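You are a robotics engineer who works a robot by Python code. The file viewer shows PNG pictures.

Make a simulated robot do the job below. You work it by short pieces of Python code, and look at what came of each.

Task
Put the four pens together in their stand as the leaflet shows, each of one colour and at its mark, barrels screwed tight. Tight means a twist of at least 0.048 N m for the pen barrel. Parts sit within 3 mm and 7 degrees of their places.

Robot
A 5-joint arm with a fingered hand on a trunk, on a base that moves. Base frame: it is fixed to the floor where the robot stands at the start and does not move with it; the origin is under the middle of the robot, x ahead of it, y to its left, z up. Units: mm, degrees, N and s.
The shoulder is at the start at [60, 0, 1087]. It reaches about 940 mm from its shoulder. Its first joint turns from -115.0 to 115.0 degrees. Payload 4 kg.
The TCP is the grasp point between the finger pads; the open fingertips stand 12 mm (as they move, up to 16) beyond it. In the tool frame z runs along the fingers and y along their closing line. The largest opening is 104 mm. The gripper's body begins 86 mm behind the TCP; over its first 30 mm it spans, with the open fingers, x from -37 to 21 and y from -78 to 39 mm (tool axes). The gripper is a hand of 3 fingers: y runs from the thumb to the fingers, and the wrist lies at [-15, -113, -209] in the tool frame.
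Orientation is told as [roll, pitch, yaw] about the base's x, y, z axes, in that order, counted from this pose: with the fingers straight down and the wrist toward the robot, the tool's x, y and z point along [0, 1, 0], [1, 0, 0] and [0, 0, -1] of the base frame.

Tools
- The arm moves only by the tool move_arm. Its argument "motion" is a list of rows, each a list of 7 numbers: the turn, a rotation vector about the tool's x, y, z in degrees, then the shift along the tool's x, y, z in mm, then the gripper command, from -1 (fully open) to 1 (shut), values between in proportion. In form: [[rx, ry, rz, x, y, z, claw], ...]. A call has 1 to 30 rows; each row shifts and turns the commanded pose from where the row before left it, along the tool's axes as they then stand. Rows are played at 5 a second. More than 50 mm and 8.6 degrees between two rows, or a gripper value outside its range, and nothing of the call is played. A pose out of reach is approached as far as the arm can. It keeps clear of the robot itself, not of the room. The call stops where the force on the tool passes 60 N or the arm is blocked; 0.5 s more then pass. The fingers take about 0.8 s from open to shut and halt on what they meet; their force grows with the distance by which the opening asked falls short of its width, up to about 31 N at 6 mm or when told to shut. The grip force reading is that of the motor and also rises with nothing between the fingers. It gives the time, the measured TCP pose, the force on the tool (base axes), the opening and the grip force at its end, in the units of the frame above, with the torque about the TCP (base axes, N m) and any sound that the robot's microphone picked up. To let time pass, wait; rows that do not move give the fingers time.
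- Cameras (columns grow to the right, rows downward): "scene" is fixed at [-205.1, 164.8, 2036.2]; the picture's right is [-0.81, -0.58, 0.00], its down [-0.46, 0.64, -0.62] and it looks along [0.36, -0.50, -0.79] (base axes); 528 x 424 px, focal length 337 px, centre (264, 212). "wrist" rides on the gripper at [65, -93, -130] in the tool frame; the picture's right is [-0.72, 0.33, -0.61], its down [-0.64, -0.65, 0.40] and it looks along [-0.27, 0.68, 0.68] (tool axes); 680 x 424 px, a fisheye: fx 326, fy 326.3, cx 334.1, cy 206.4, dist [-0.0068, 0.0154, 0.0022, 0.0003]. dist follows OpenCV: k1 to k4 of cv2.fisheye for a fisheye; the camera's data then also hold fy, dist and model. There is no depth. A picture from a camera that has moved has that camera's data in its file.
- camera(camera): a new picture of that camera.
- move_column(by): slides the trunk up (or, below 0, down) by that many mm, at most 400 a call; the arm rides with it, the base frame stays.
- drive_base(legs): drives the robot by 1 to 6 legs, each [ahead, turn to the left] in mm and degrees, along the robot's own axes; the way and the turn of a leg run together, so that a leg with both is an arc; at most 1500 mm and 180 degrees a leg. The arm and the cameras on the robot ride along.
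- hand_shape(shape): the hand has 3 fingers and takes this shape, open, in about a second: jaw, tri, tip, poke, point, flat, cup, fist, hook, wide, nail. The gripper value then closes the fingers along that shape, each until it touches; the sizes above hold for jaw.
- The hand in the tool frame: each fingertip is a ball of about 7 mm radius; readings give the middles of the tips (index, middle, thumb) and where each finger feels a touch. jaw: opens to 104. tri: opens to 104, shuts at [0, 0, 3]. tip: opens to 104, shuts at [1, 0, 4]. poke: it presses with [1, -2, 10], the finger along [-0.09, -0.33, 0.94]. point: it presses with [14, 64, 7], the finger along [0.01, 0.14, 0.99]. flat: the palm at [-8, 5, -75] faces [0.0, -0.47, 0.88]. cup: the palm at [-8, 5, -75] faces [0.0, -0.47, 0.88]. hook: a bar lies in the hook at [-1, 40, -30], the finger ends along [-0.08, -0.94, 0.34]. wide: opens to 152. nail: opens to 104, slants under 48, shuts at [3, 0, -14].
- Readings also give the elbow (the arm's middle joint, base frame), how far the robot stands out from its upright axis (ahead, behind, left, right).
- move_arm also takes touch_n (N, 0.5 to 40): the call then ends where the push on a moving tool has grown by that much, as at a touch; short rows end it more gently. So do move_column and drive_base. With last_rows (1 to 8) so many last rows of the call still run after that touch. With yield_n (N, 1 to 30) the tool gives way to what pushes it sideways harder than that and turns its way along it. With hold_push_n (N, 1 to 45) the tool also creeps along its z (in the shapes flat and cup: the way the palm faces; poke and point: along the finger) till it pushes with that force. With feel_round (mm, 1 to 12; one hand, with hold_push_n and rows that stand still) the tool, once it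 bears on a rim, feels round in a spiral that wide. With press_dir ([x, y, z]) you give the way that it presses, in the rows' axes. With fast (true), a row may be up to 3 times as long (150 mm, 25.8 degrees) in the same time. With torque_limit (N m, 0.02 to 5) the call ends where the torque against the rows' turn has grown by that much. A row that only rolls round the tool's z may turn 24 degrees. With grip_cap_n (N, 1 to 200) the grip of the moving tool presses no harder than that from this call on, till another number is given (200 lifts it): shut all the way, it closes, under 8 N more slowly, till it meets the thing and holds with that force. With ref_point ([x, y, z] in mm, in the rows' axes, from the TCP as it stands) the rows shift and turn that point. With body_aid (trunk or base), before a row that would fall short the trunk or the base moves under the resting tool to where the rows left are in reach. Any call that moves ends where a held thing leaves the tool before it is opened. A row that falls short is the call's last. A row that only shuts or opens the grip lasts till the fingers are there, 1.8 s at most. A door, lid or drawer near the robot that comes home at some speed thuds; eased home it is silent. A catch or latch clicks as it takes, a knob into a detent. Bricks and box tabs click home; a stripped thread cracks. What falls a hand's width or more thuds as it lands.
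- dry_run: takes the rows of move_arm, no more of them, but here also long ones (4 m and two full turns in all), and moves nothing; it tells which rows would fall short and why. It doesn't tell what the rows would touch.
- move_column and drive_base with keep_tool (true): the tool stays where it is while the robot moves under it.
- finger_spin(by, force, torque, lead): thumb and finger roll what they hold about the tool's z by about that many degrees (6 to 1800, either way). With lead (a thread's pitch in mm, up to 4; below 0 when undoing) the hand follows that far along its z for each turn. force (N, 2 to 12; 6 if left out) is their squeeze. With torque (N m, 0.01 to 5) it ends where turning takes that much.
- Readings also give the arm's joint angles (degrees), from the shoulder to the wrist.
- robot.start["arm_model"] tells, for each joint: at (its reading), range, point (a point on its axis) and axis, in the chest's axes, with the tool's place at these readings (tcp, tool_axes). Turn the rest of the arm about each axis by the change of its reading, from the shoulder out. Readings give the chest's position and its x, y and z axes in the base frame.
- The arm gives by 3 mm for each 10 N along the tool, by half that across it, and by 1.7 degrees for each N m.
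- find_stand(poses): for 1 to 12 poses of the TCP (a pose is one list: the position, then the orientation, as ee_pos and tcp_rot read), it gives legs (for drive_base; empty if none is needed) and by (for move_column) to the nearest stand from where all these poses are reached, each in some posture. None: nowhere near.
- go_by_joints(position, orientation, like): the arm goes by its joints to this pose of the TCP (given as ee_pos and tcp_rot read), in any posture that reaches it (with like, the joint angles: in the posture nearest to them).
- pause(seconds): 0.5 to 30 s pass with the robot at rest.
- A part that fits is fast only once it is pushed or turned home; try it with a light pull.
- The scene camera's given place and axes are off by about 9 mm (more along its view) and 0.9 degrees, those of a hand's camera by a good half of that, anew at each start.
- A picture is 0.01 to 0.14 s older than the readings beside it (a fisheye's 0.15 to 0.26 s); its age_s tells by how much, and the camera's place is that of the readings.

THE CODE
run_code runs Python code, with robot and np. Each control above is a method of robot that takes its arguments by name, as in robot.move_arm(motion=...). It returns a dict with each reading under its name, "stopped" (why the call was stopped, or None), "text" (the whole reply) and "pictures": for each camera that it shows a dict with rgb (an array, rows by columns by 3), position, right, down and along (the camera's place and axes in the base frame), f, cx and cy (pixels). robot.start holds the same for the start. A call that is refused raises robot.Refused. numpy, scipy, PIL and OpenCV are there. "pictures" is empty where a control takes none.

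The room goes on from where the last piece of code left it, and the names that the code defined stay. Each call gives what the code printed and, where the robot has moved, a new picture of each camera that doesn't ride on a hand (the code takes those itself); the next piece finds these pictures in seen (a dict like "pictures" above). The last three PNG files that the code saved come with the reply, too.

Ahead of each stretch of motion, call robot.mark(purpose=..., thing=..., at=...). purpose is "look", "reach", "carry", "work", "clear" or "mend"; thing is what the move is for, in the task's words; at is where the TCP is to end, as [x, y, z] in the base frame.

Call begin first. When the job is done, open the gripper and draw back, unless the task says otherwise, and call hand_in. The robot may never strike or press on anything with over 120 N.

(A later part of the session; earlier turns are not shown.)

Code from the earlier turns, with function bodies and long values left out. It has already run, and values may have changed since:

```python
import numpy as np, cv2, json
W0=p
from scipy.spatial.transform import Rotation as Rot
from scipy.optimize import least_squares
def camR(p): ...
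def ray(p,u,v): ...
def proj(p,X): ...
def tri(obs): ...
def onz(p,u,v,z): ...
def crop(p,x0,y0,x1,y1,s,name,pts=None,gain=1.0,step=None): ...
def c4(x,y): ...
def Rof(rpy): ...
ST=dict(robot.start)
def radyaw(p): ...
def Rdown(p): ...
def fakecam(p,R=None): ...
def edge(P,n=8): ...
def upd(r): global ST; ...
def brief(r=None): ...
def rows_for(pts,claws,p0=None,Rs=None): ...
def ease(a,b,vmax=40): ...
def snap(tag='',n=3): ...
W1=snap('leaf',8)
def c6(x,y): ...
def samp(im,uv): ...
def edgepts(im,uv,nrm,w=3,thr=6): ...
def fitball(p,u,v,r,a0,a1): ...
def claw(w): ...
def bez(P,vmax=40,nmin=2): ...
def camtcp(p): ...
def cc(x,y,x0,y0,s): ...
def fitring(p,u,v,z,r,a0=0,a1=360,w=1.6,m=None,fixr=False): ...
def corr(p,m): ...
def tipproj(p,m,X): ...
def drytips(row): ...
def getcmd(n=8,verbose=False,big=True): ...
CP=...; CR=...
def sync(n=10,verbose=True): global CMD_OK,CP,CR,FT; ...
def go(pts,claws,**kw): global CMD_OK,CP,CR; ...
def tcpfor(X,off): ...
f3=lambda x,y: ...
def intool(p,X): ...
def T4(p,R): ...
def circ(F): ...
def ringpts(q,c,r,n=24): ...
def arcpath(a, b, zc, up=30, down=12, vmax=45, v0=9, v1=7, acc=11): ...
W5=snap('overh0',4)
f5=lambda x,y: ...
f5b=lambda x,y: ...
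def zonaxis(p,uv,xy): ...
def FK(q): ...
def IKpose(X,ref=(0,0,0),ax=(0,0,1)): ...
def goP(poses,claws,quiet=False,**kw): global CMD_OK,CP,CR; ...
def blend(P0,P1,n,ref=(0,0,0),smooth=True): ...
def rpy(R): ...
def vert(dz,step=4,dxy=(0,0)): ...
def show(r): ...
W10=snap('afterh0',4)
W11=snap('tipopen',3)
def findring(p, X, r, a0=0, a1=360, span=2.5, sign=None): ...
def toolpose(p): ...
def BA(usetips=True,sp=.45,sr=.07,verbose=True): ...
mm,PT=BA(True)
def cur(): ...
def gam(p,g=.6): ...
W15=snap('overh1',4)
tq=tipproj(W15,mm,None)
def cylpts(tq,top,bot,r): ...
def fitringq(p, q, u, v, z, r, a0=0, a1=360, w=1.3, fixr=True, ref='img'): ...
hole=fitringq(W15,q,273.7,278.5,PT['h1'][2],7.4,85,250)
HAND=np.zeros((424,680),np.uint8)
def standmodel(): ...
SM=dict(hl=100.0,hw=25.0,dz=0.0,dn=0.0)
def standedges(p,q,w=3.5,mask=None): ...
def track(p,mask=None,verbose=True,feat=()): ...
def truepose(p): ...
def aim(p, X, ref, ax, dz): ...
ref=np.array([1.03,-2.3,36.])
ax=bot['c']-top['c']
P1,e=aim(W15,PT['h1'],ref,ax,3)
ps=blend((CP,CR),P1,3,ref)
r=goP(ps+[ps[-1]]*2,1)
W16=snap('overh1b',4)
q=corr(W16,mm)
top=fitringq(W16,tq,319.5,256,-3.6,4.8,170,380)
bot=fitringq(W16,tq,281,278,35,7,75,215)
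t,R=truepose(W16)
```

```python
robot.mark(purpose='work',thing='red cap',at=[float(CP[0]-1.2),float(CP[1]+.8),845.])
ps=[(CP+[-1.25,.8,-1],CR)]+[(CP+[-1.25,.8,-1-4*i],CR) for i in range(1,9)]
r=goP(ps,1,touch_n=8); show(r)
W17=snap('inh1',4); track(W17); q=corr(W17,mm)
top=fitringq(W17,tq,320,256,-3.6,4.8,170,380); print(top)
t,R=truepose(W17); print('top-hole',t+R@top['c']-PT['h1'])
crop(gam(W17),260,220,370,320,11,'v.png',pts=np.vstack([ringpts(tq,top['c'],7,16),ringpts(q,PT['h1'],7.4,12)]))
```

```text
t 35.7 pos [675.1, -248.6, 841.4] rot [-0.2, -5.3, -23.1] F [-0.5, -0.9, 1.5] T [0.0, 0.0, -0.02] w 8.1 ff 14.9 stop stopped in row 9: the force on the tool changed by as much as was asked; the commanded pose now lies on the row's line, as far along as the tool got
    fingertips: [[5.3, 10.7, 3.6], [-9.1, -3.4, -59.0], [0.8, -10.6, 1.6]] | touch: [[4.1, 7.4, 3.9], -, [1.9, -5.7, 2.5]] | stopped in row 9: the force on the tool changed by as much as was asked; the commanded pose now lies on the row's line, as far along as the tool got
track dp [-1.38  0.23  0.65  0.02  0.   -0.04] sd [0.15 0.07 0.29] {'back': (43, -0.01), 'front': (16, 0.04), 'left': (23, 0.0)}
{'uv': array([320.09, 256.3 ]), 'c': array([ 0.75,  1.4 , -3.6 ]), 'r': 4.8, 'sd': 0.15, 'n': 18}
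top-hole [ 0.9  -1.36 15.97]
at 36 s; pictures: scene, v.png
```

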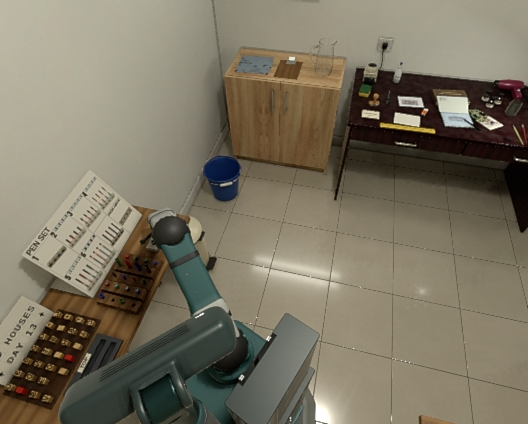

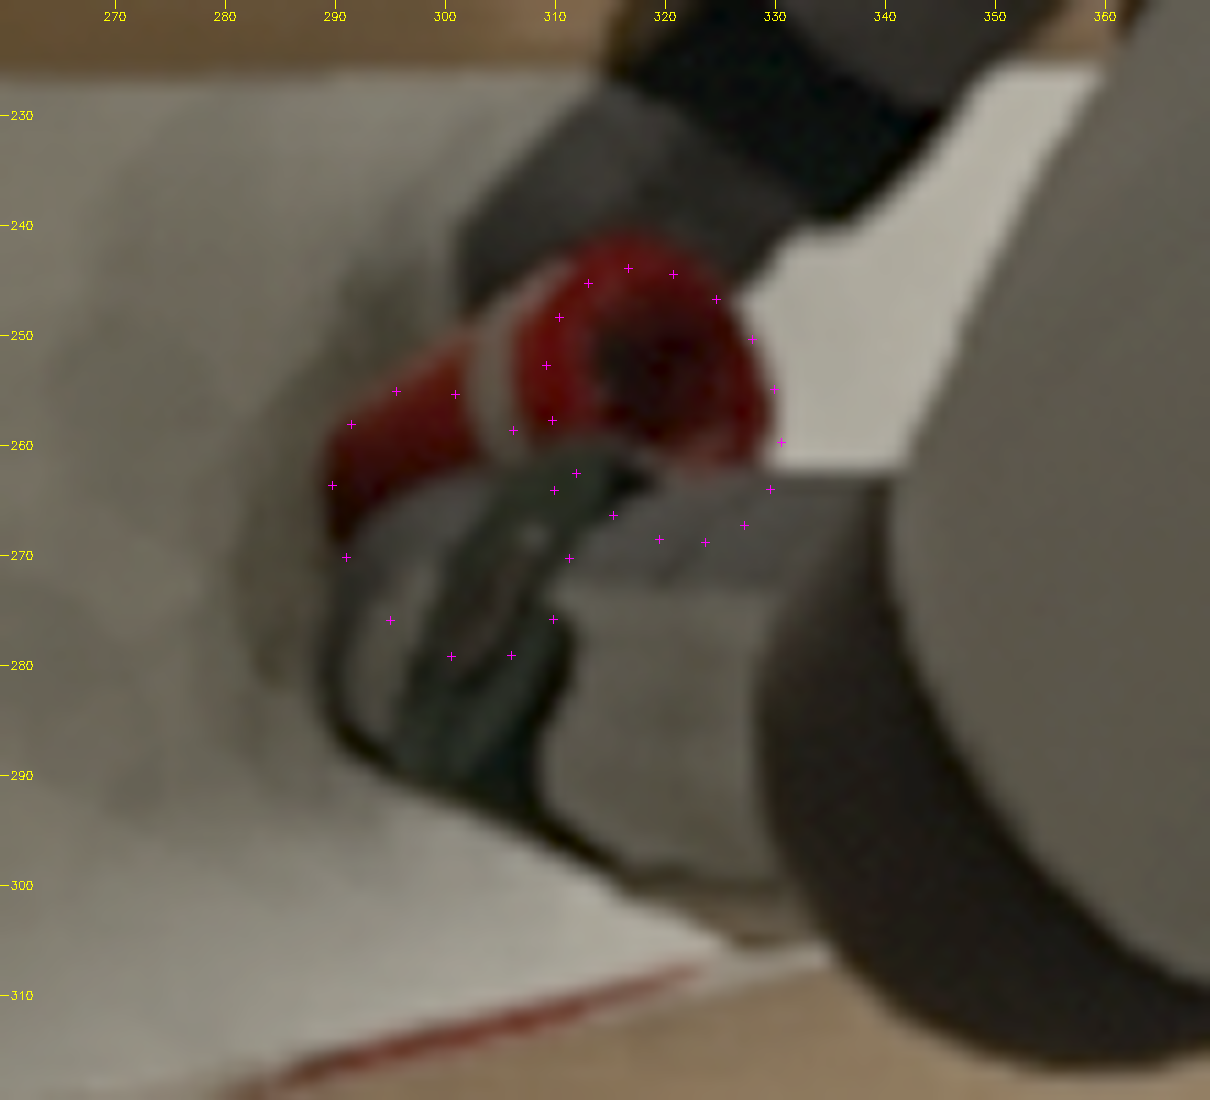

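```python
sync()
r=goP(vert(4,1),1,touch_n=4); show(r)
W18=snap('pullh1',4); track(W18); q=corr(W18,mm)
for p in (W17,W18):
    top=fitringq(p,tq,319,254,-4,7,250,380); t,R=truepose(p); o,d=ray(corr(p,mm),*top['uv']); print(top,t,zonaxis(p,top['uv'],PT['h1']))
for p in (W11,W15,W16,W17):
    q=corr(p,mm); a=fitringq(p,q,*proj(q,PT['h0']+[0,0,18]),PT['h0'][2]+18,7,-70,80,w=2); print(a,zonaxis(p,a['uv'],PT['h0']))
a=np.hstack([gam(w)[220:320,270:350] for w in (W17,W18)])
crop(a,0,0,160,100,8,'v.png')
```

```text
cmd [ 673.28 -247.08  841.78] [ -0.27  -5.14 -22.98] tips [  5.04  11.1    3.95  -8.99  -2.99 -59.12   1.01 -10.97   1.98] rms 0.27
t 37.0 pos [672.9, -248.2, 845.4] rot [-0.2, -5.2, -23.1] F [0.7, -1.0, -0.4] T [-0.02, -0.02, -0.03] w 9.5 ff 15.1 stop None
    fingertips: [[1.2, 10.4, 3.5], [-9.1, -3.4, -59.0], [5.3, -10.4, 2.0]] | touch: [[2.6, 5.8, 3.9], -, [2.6, -5.3, 3.7]]
track dp [ 0.09  0.85  0.24  0.02  0.01 -0.03] sd [0.13 0.07 0.27] {'back': (44, -0.01), 'front': (18, 0.01), 'left': (23, -0.01)}
{'uv': array([319.42, 253.72]), 'c': array([ 1.93,  2.15, -4.  ]), 'r': 7.0, 'sd': 0.24, 'n': 23} [ 673.67 -247.32  842.15] (np.float64(848.001932900946), np.float64(1.2047103838897122))
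{'uv': array([319.58, 255.06]), 'c': array([ 1.5 ,  1.53, -4.  ]), 'r': 7.0, 'sd': 0.19, 'n': 22} [ 673.08 -247.27  845.17] (np.float64(850.2187531493628), np.float64(0.13515517407630911))
{'uv': array([283.95, 280.02]), 'c': array([ 656.41, -199.66,  847.88]), 'r': 7.0, 'sd': 0.14, 'n': 30} (np.float64(848.7494940254838), np.float64(0.06055266014910266))
{'uv': array([212.21, 281.74]), 'c': array([ 656.  , -198.92,  847.88]), 'r': 7.0, 'sd': 0.09, 'n': 30} (np.float64(847.2702360042565), np.float64(0.10838599298129159))
{'uv': array([212.96, 280.85]), 'c': array([ 656.2 , -199.14,  847.88]), 'r': 7.0, 'sd': 0.11, 'n': 30} (np.float64(847.9725435739161), np.float64(0.08425089195000342))
{'uv': array([235.73, 262.19]), 'c': array([ 656.39, -199.12,  847.88]), 'r': 7.0, 'sd': 0.12, 'n': 30} (np.float64(848.1733549715796), np.float64(0.21338800995572293))
at 37 s; pictures: scene, v.png
```

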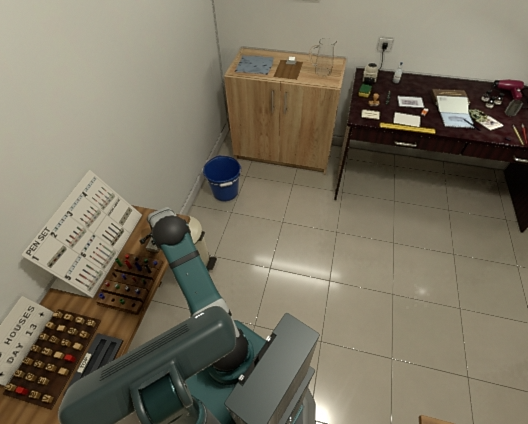

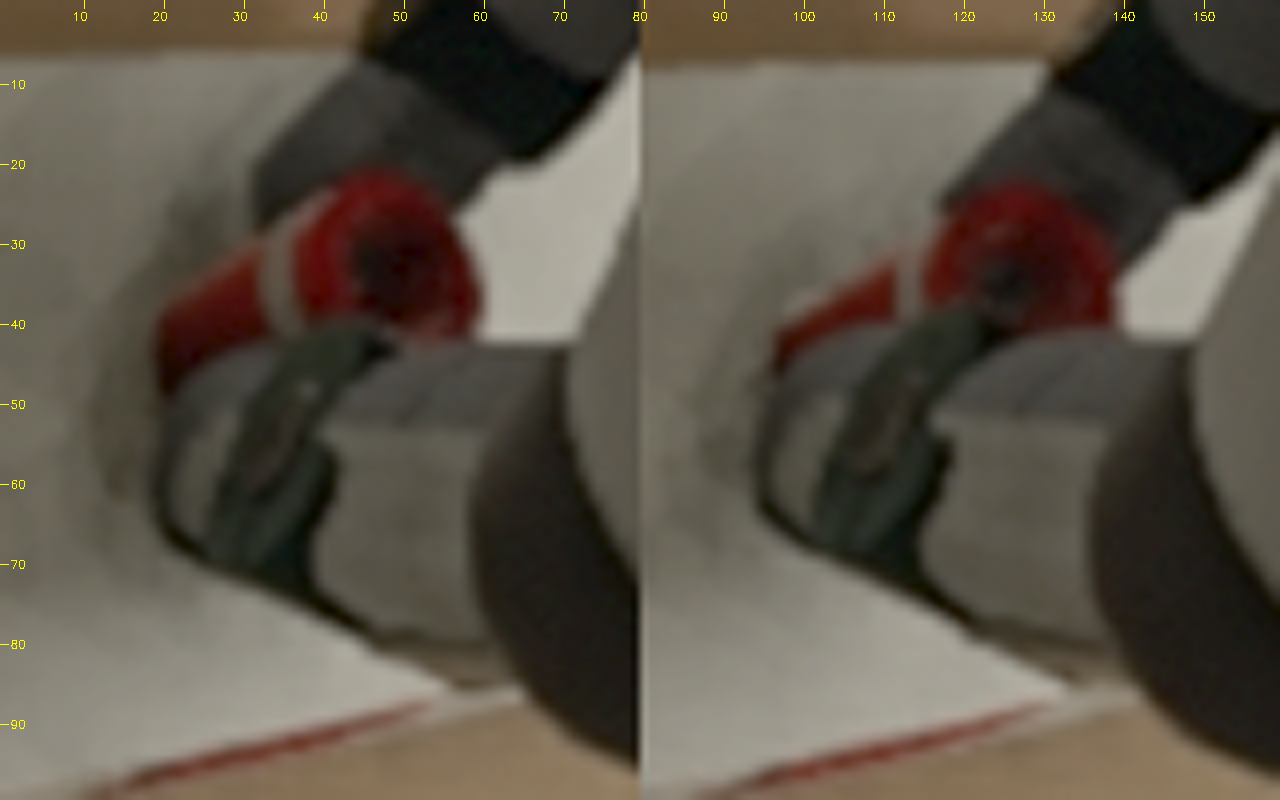

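```python
r=goP(vert(-12,2),1,touch_n=16); show(r)
W19=snap('pressh1',4); track(W19); 
top=fitringq(W19,tq,321,254,-4,7,250,380,w=2); print(top,truepose(W19)[0],zonaxis(W19,top['uv'],PT['h1']))
crop(gam(W19),260,220,370,320,9,'v.png',pts=np.vstack([ringpts(tq,top['c'],7,16)]))
```

```text
t 38.6 pos [674.8, -247.8, 840.3] rot [-0.1, -5.7, -23.1] F [-1.3, -1.2, 13.0] T [0.09, 0.03, -0.06] w 9.4 ff 14.8 stop None
    fingertips: [[4.5, 11.7, 3.7], [-9.1, -3.4, -59.0], [2.4, -10.3, 2.1]] | touch: [[4.4, 7.9, 4.6], -, [2.8, -6.7, 4.3]]
track dp [ 0.13  0.73  0.62  0.   -0.    0.01] sd [0.14 0.07 0.27] {'back': (42, 0.02), 'front': (17, 0.0), 'left': (23, -0.04)}
{'uv': array([321.51, 252.36]), 'c': array([ 1.17,  3.74, -4.  ]), 'r': 7.0, 'sd': 0.28, 'n': 24} [ 673.96 -246.65  840.97] (np.float64(848.3017542512424), np.float64(1.8917453308967873))
at 39 s; pictures: scene, v.png
```

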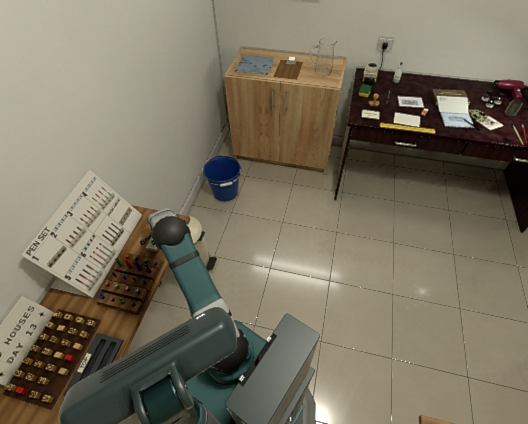

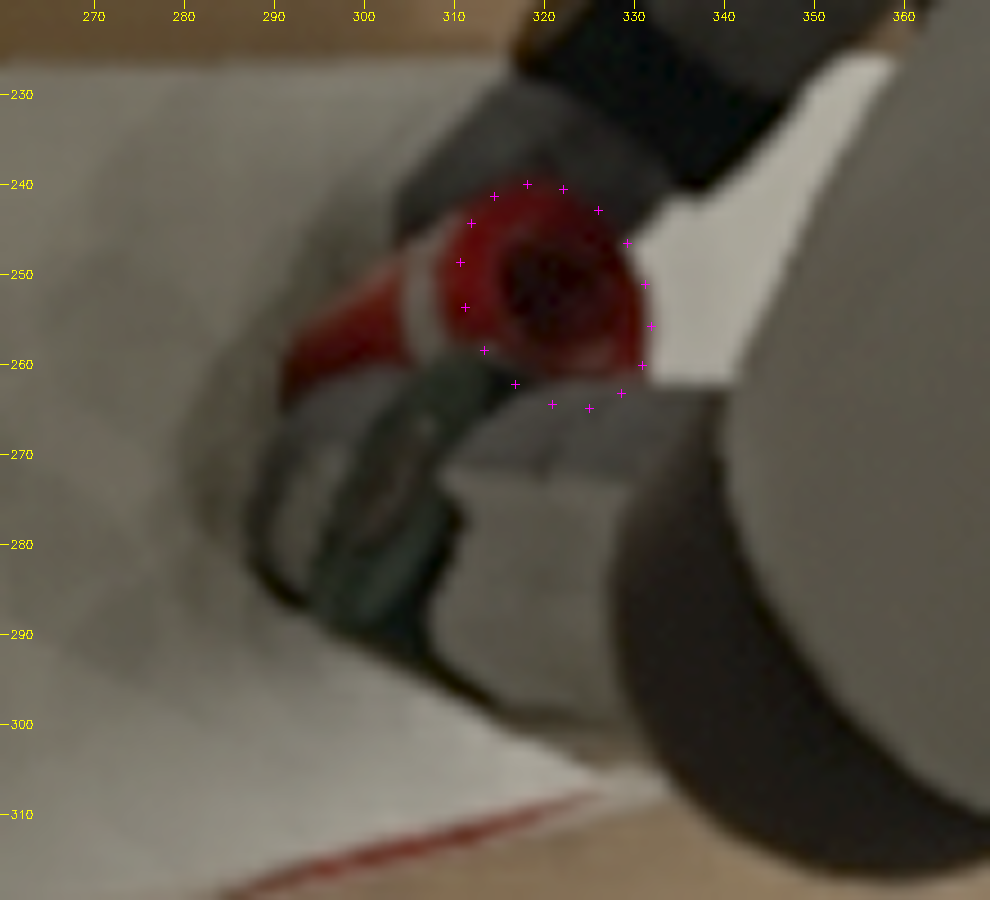

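```python
print(CP)
ps=vert(845.0-CP[2],3)
r=goP(ps+[ps[-1]]*2,1); show(r)
W20=snap('pullh1b',4); track(W20); 
top=fitringq(W20,tq,320,254,-4,7,250,380,w=2); print(top,truepose(W20)[0],zonaxis(W20,top['uv'],PT['h1']))
crop(gam(W20),260,220,370,320,9,'v.png',pts=np.vstack([ringpts(tq,top['c'],7,16)]))
```

```text
[ 673.28 -247.08  833.78]
t 40.1 pos [674.1, -248.2, 846.3] rot [-0.2, -5.3, -23.0] F [0.3, -1.6, -1.5] T [-0.01, -0.02, -0.03] w 8.0 ff 15.0 stop None
    mean force: [0.27, -1.07, -0.19] | fingertips: [[5.2, 10.8, 4.4], [-9.1, -3.4, -59.0], [0.9, -11.2, 3.3]] | touch: [[5.1, 7.1, 3.9], -, [1.9, -5.8, 3.0]]
track dp [-0.18  0.86 -0.6   0.01  0.01 -0.2 ] sd [0.16 0.07 0.28] {'back': (43, -0.01), 'front': (20, -0.03), 'left': (23, 0.02)}
{'uv': array([318.79, 254.39]), 'c': array([ 2.08,  1.55, -4.  ]), 'r': 7.0, 'sd': 0.18, 'n': 24} [ 673.9  -246.89  844.79] (np.float64(849.802745603424), np.float64(1.5338158426510773))
at 40 s; pictures: scene, v.png
```

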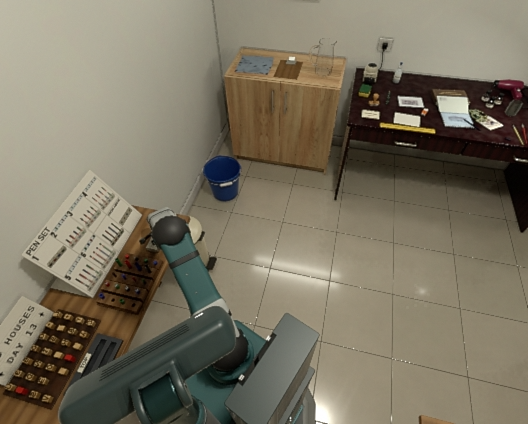

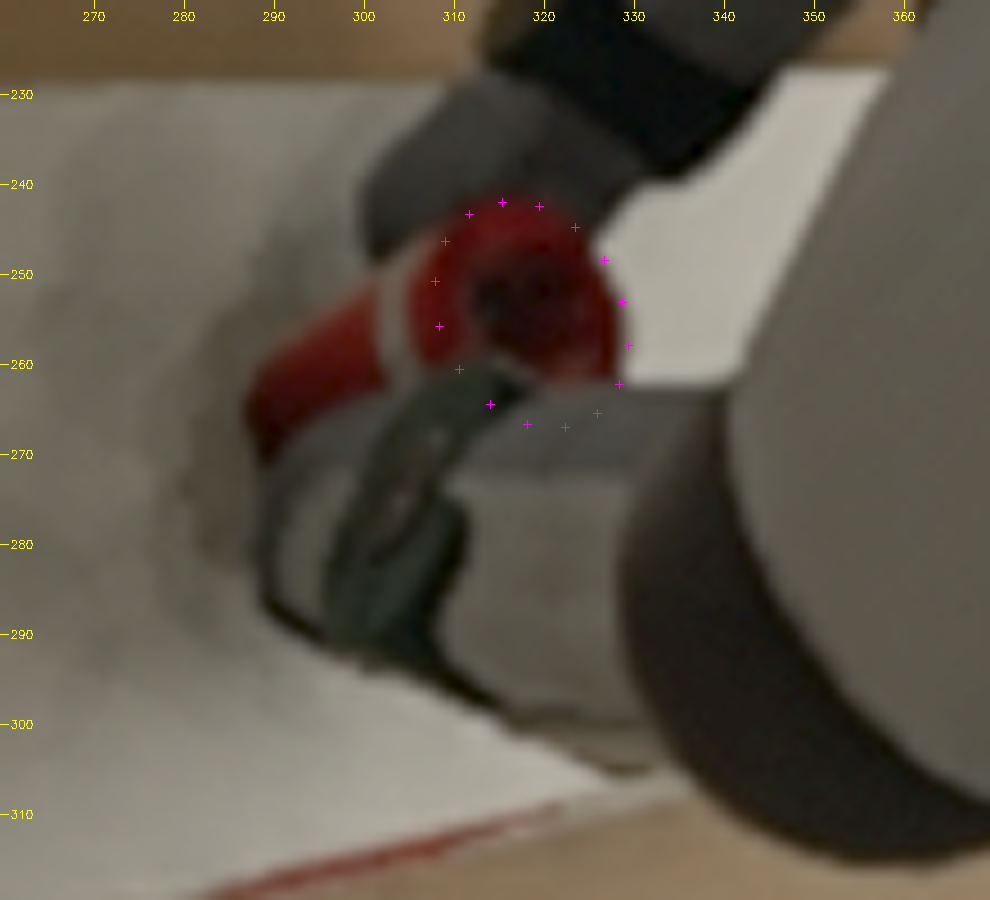

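```python
ps=blend((CP,CR),(CP+[0,0,23.5],CR),4)
r=goP(ps+[ps[-1]]*2,1,grip_cap_n=22); show(r)
W21=snap('overh1c',4); track(W21); q=corr(W21,mm)
top=fitringq(W21,tq,319,254.5,-5,7,250,380,w=2); bot=fitringq(W21,tq,280,276,33.6,7,75,215,w=2.5); print(top,bot)
t,R=truepose(W21); print('end-hole',t+R@(bot['c']+[0,0,1])-PT['h1'],'axis',R@(bot['c']-top['c']),'cmd-true',CP-t)
crop(gam(W21),240,220,350,320,11,'v.png',pts=np.vstack([cylpts(tq,top['c'],bot['c'],7),ringpts(q,PT['h1'],7.4,12)]))
```

```text
t 41.4 pos [673.3, -247.6, 868.6] rot [-0.2, -5.4, -23.0] F [0.4, -0.1, -0.6] T [0.01, 0.0, 0.03] w 8.0 ff 22.4 stop None
    mean force: [-0.26, -0.51, 0.22] | fingertips: [[0.0, 9.7, 4.0], [-9.1, -3.4, -59.0], [4.9, -10.4, 2.7]] | touch: [[1.4, 7.6, 3.6], -, [3.8, -5.9, 3.0]]
track dp [-0.11  0.38 -0.05  0.01  0.01 -0.06] sd [0.12 0.08 0.27] {'back': (48, -0.0), 'front': (32, 0.01), 'left': (23, 0.0)}
{'uv': array([319.72, 254.25]), 'c': array([ 2.07,  1.26, -5.  ]), 'r': 7.0, 'sd': 0.35, 'n': 23} {'uv': array([280.02, 275.38]), 'c': array([ 2.97, -1.95, 33.6 ]), 'r': 7.0, 'sd': 0.63, 'n': 24}
end-hole [1.66 1.25 4.47] axis [  0.66   0.57 -38.73] cmd-true [-0.13 -0.5  -0.51]
at 41 s; pictures: scene, v.png
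```

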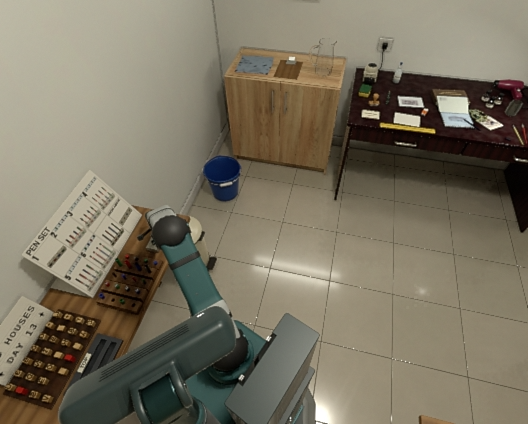

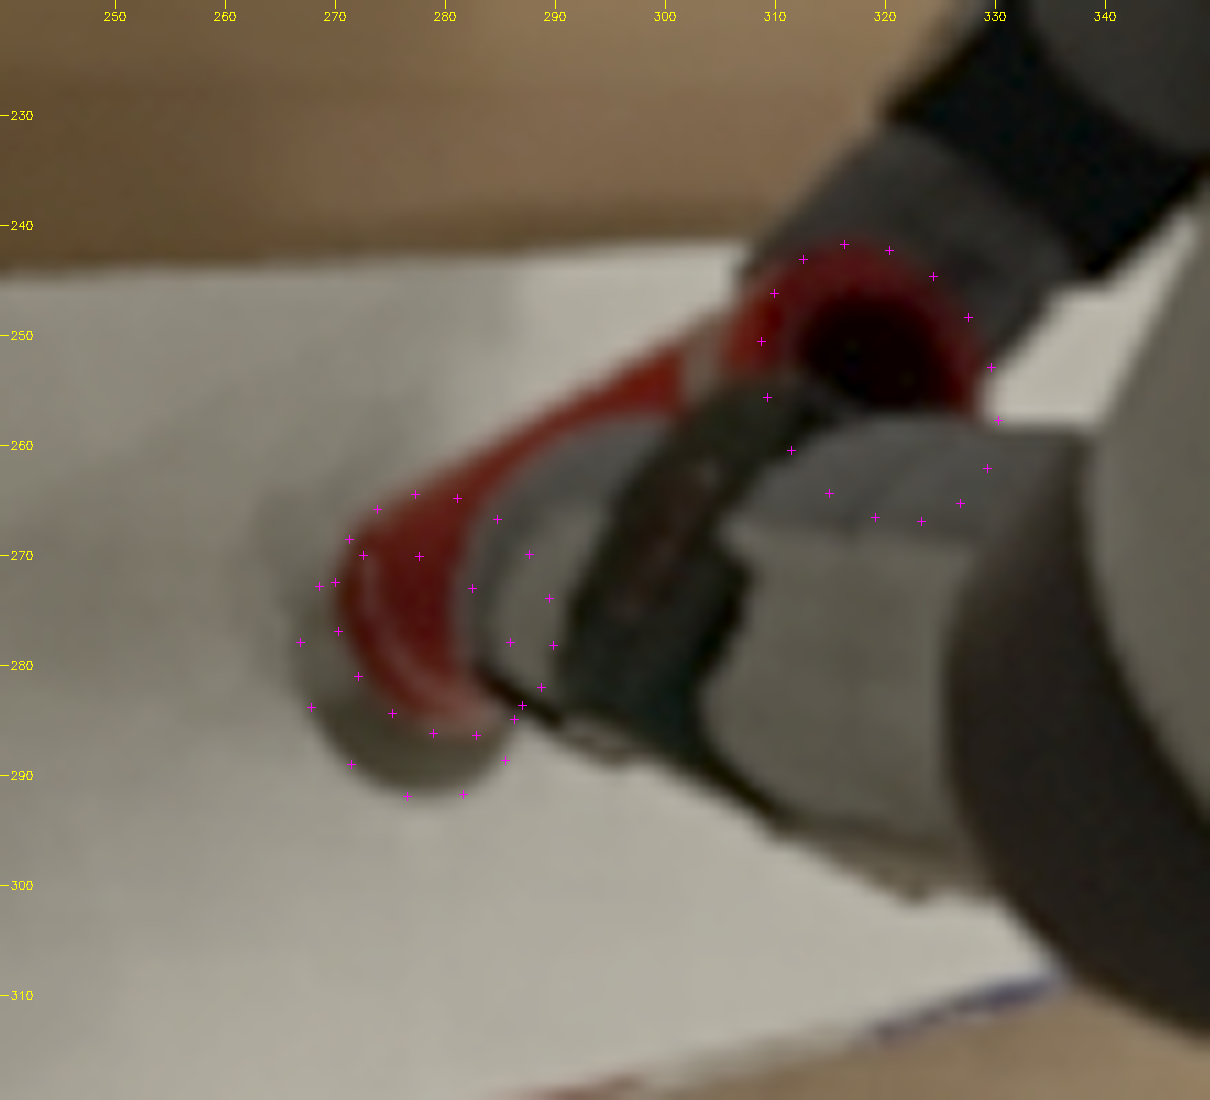

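```python
d=np.array([-1.45,-1.15,0])
ps=[(CP+d+[0,0,-1],CR)]+[(CP+d+[0,0,-1-4.2*i],CR) for i in range(1,11)]
r=goP(ps,1,touch_n=24); show(r)
W22=snap('pressh1b',4); track(W22); 
top=fitringq(W22,tq,322,254,-5,7,250,380,w=2.5); print(top,truepose(W22)[0],zonaxis(W22,top['uv'],PT['h1']))
crop(gam(W22),260,220,370,320,9,'v.png',pts=np.vstack([ringpts(tq,top['c'],7,16)]))
sync()
```

```text
t 44.5 pos [672.2, -249.1, 839.8] rot [-0.3, -5.4, -23.1] F [0.5, 1.4, 5.6] T [-0.02, 0.01, 0.0] w 8.6 ff 22.2 stop stopped in row 11: the force on the tool changed by as much as was asked; the commanded pose now lies on the row's line, as far along as the tool got
    fingertips: [[1.8, 7.2, 3.2], [-9.1, -3.4, -59.0], [-5.2, -7.1, 1.3]] | touch: [[1.7, 7.1, 2.6], -, [-4.5, -5.3, 1.2]] | stopped in row 11: the force on the tool changed by as much as was asked; the commanded pose now lies on the row's line, as far along as the tool got
track dp [ 0.39  0.18  1.25  0.02  0.01 -0.31] sd [0.17 0.07 0.29] {'back': (44, 0.01), 'front': (16, -0.01), 'left': (23, -0.02)}
{'uv': array([323.34, 249.82]), 'c': array([ 1.28,  5.08, -5.  ]), 'r': 7.0, 'sd': 0.63, 'n': 21} [ 672.46 -248.47  840.43] (np.float64(850.2519623922663), np.float64(0.2723480236135603))
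cmd [ 671.66 -248.15  837.24] [ -0.26  -5.14 -22.99] tips [  2.05   7.13   3.05  -8.98  -3.01 -58.93  -4.94  -6.88   0.99] rms 0.29
at 45 s; pictures: scene, v.png
```

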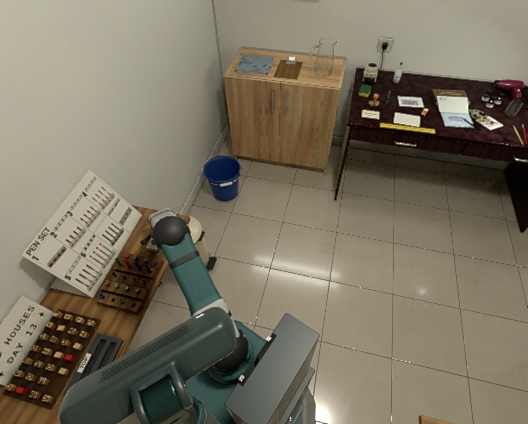

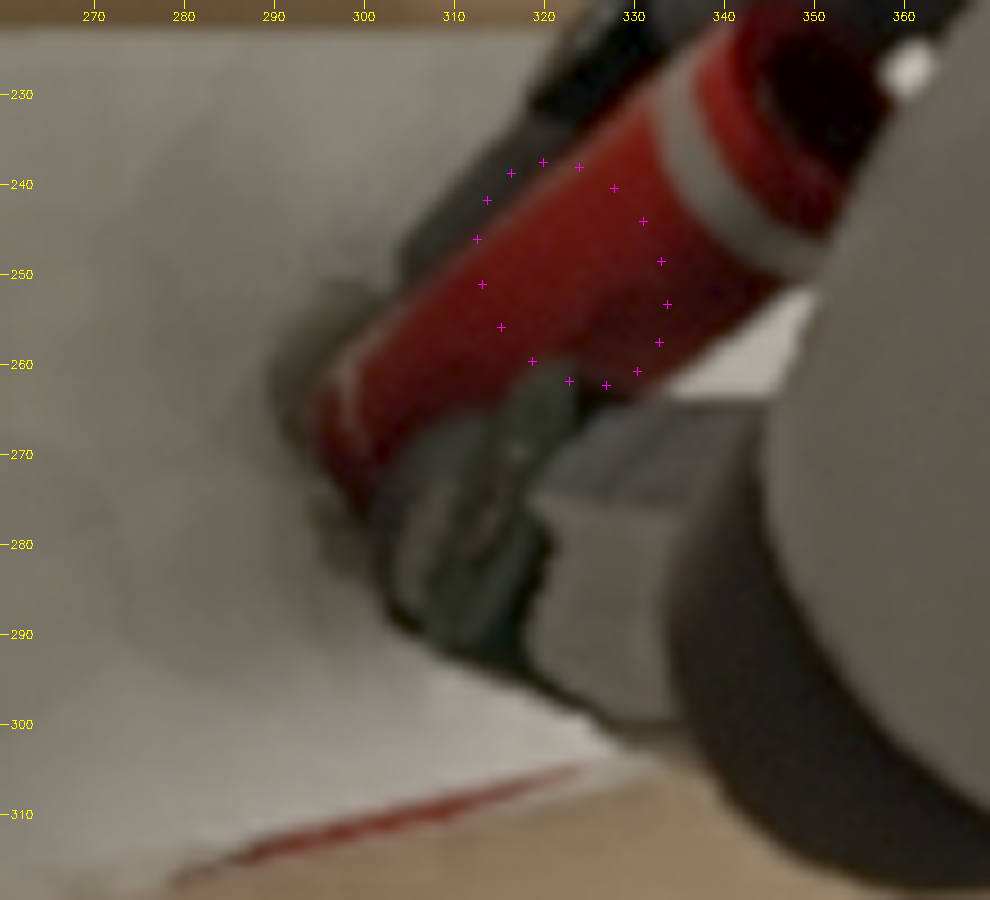

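```python
W22=snap('stuck',10); track(W22); q=corr(W22,mm)
crop(gam(W22,.5),270,195,390,315,10,'v.png',pts=np.vstack([ringpts(q,PT['h1'],7.4,16),proj(tq,ST['fingertips'])]))
crop(gam(W22,.5),270,195,390,315,10,'w.png')
print(intool(W22,PT['h1']))
for z in (6,8,10,12): print('bot',onz(tq,304.5,268,z))
for z in (-24,-26,-28,-30): print('top',onz(tq,351,231,z))
```

```text
track dp [ 0.41  0.18  1.24  0.02  0.01 -0.3 ] sd [0.16 0.07 0.28] {'back': (44, 0.01), 'front': (16, -0.04), 'left': (23, -0.05)}
[ 3.23 -0.67 10.49]
bot [ 1.87 -4.35  6.  ]
bot [ 1.06 -3.05  8.  ]
bot [ 0.26 -1.76 10.  ]
bot [-0.55 -0.47 12.  ]
top [  0.31  10.92 -24.  ]
top [  1.36   9.   -26.  ]
top [  2.41   7.09 -28.  ]
top [  3.47   5.18 -30.  ]
at 45 s; pictures: v.png, w.png
```

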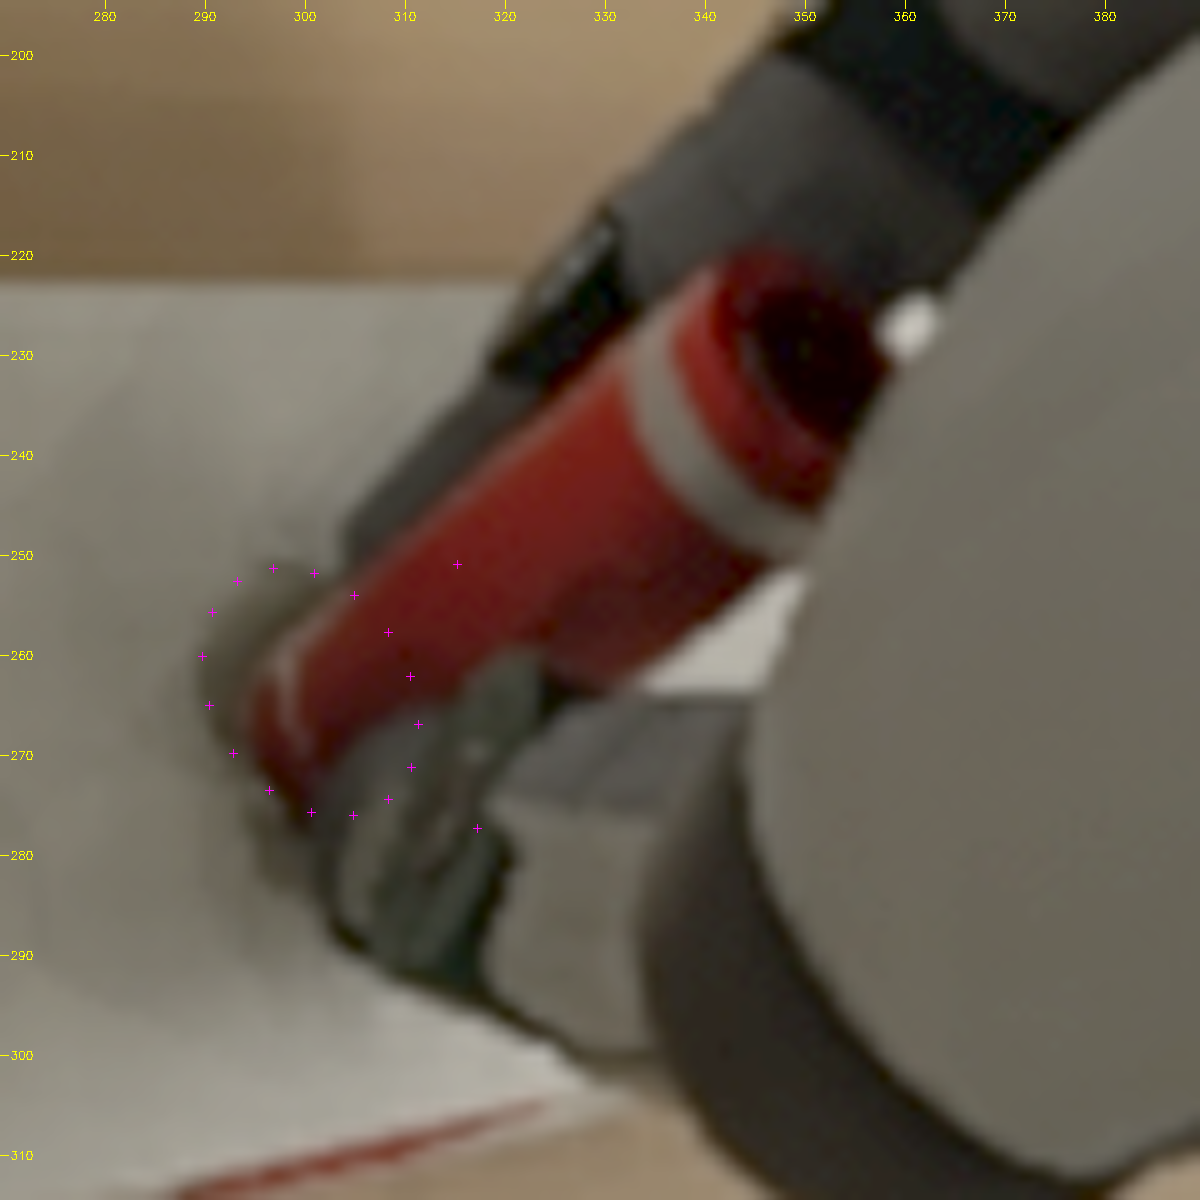

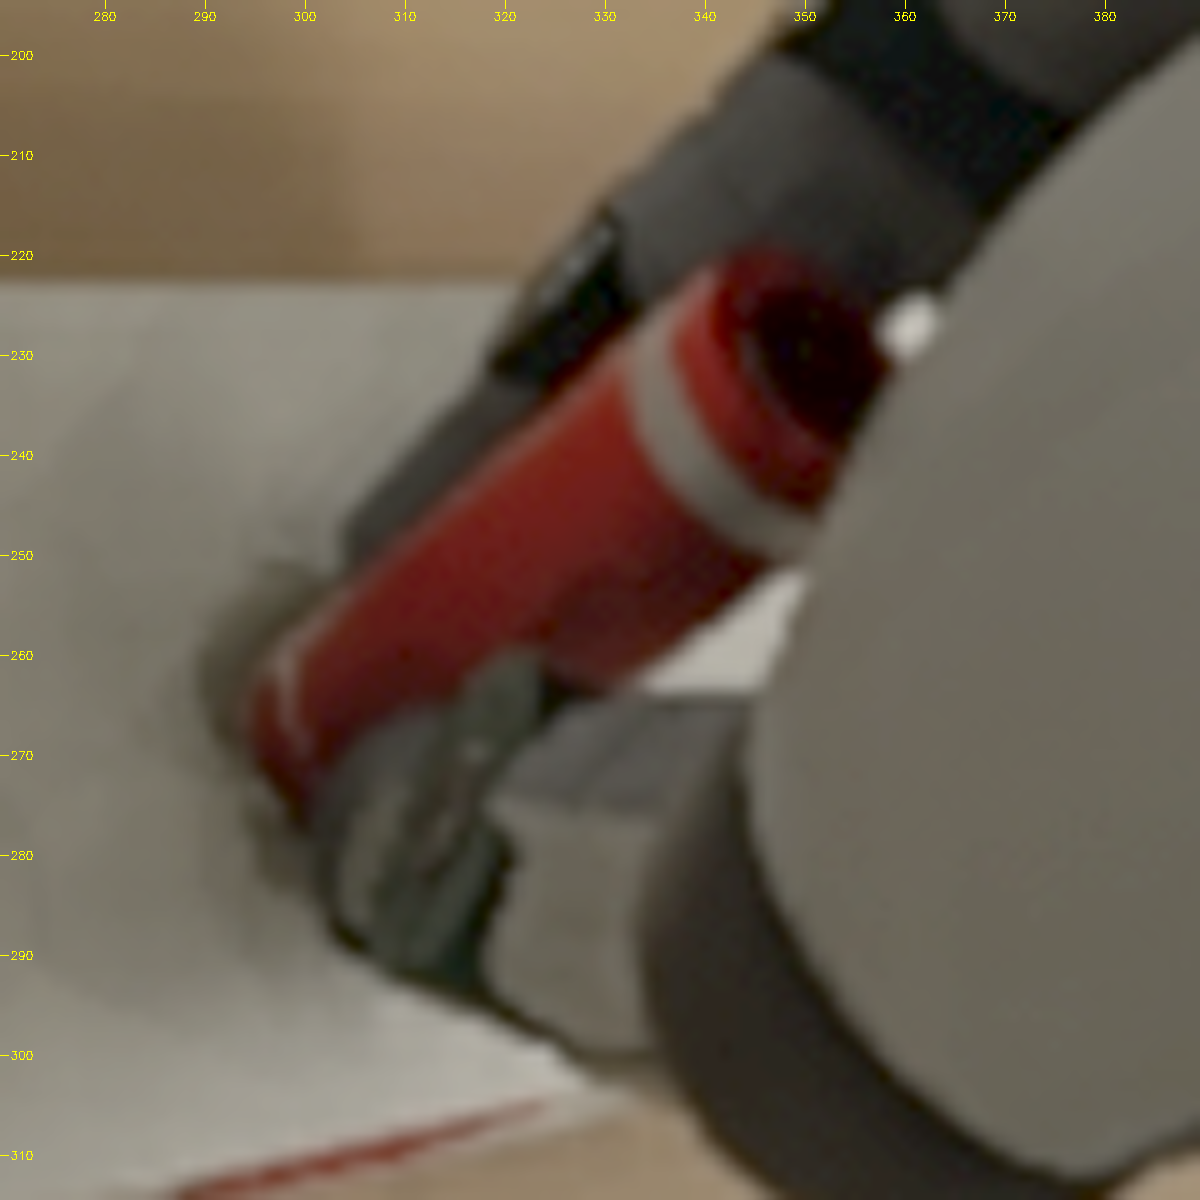

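```python
robot.mark(purpose='mend',thing='red cap',at=[674.,-246.,841.])
ref=np.array([0.85,-2.7,8.5]); ax=np.array([-2.0,-7.6,37.7])
P1=IKpose(PT['h1']+[0.2,-0.4,2.6],ref,ax); print(P1[0],rpy(P1[1]))
P0=(CP+[0,0,4],CR)
ps=[(CP+[0,0,2],CR),P0]+blend(P0,P1,4,ref)
r=goP(ps+[ps[-1]]*2,1,grip_cap_n=9); show(r)
W23=snap('stuck2',8); track(W23); q=corr(W23,mm)
crop(gam(W23,.5),270,195,390,315,10,'v.png',pts=np.vstack([ringpts(q,PT['h1'],7.4,16),proj(tq,ST['fingertips']),proj(q,[PT['h1']+[0,0,z] for z in (0,2,40)])]))
print(intool(W23,PT['h1']))
```

```text
[ 674.53 -247.68  841.3 ] [  3.04 -11.38 -26.75]
t 46.2 pos [674.6, -248.2, 841.4] rot [2.9, -11.4, -26.6] F [-0.6, -0.3, 0.7] T [0.0, -0.01, -0.03] w 9.6 ff 8.9 stop None
    mean force: [-0.01, 0.46, 0.37] | fingertips: [[0.0, 8.9, 3.2], [-9.1, -3.4, -59.0], [-2.1, -8.8, 1.6]] | touch: [[1.0, 6.9, 3.0], -, [-2.1, -5.8, 3.8]]
track dp [-0.03  0.78  0.83  0.02  0.01 -0.08] sd [0.19 0.08 0.29] {'back': (43, 0.01), 'front': (22, 0.08), 'left': (23, -0.0)}
[ 0.25 -3.58 11.5 ]
at 46 s; pictures: scene, v.png
```

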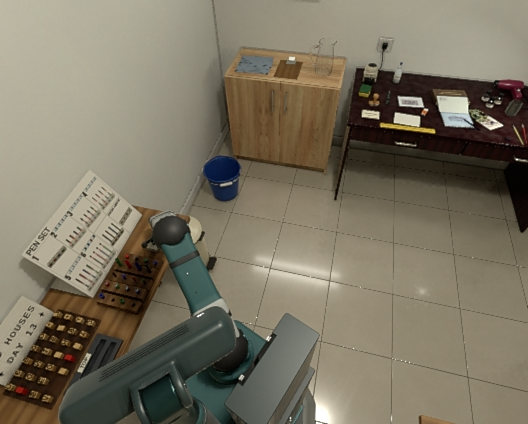

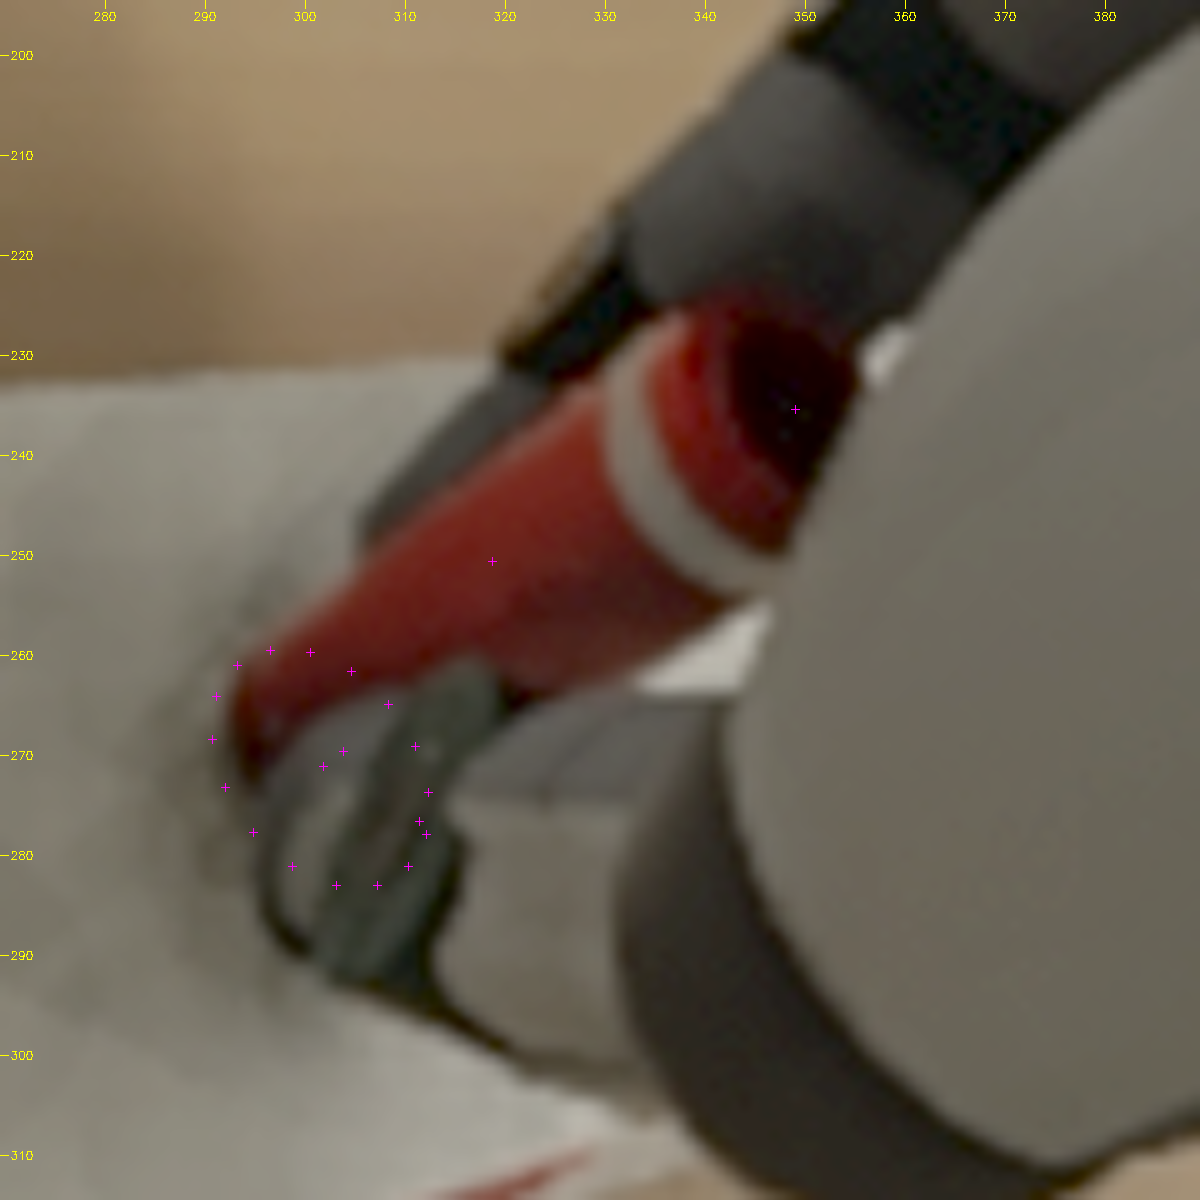

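```python
P0=(CP+[0,0,-1.5],CR)
r=goP([P0,P0,P0,P0,P0],[1,claw(19),claw(19),claw(19),claw(19)]); show(r)
W24=snap('stuck3',6); track(W24); q=corr(W24,mm)
crop(gam(W24,.5),270,195,390,315,10,'v.png',pts=np.vstack([ringpts(q,PT['h1'],7.4,16),proj(tq,ST['fingertips']),proj(q,[PT['h1']+[0,0,z] for z in (0,18,40)])]))
```

```text
t 48.3 pos [675.6, -248.9, 840.5] rot [2.9, -11.5, -26.6] F [1.7, -1.1, 6.1] T [0.03, 0.03, 0.0] w 17.8 ff 0.0 stop None
    mean force: [2.26, -1.27, 3.86] | fingertips: [[1.0, 13.5, 2.8], [-9.1, -3.4, -59.0], [-3.4, -14.0, 2.3]] | touch: [-, -, [0.0, -15.6, 11.3]]
track dp [ 0.45  0.54  0.44  0.02  0.01 -0.15] sd [0.17 0.07 0.25] {'back': (43, -0.0), 'front': (16, -0.02), 'left': (23, 0.0)}
at 49 s; pictures: scene, v.png
```

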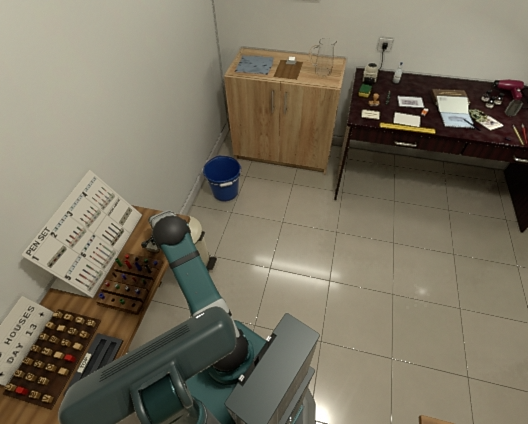

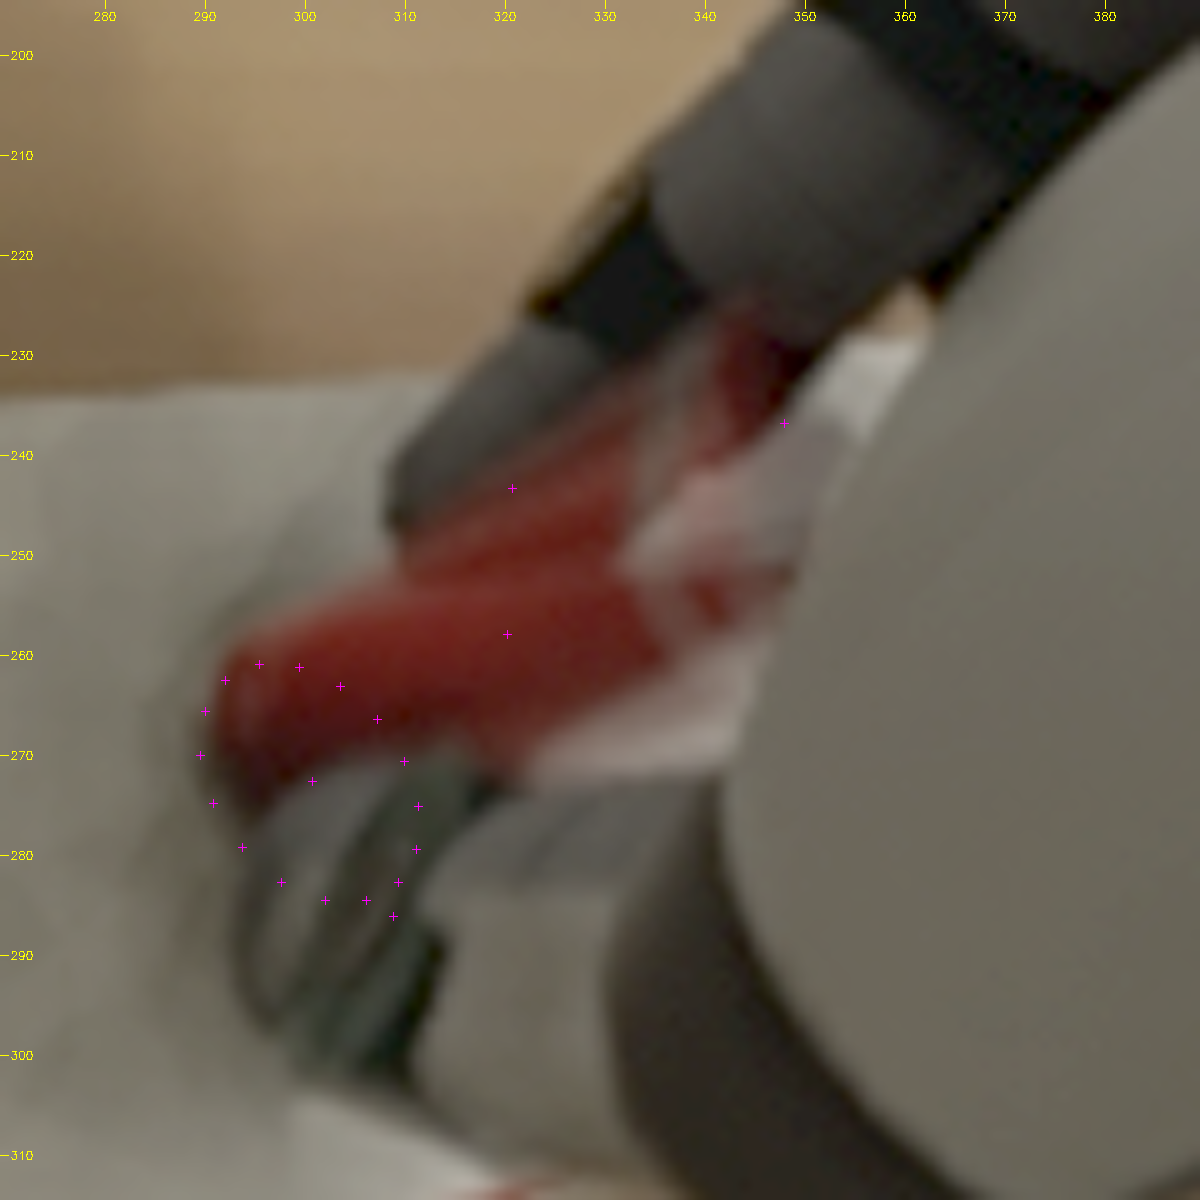

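```python
r=robot.camera(camera='wrist'); print(r['text'])
W25=snap('stuck4',1); 
crop(gam(W25,.55),240,180,440,380,6,'v.png')
crop(W25,0,0,680,424,2,'w.png',gain=1.2)
s=robot.camera(camera='scene')['pictures']['scene']; crop(s,120,190,220,290,9,'s.png')
```

```text
taken
at 49 s; pictures: v.png, w.png, s.png
```

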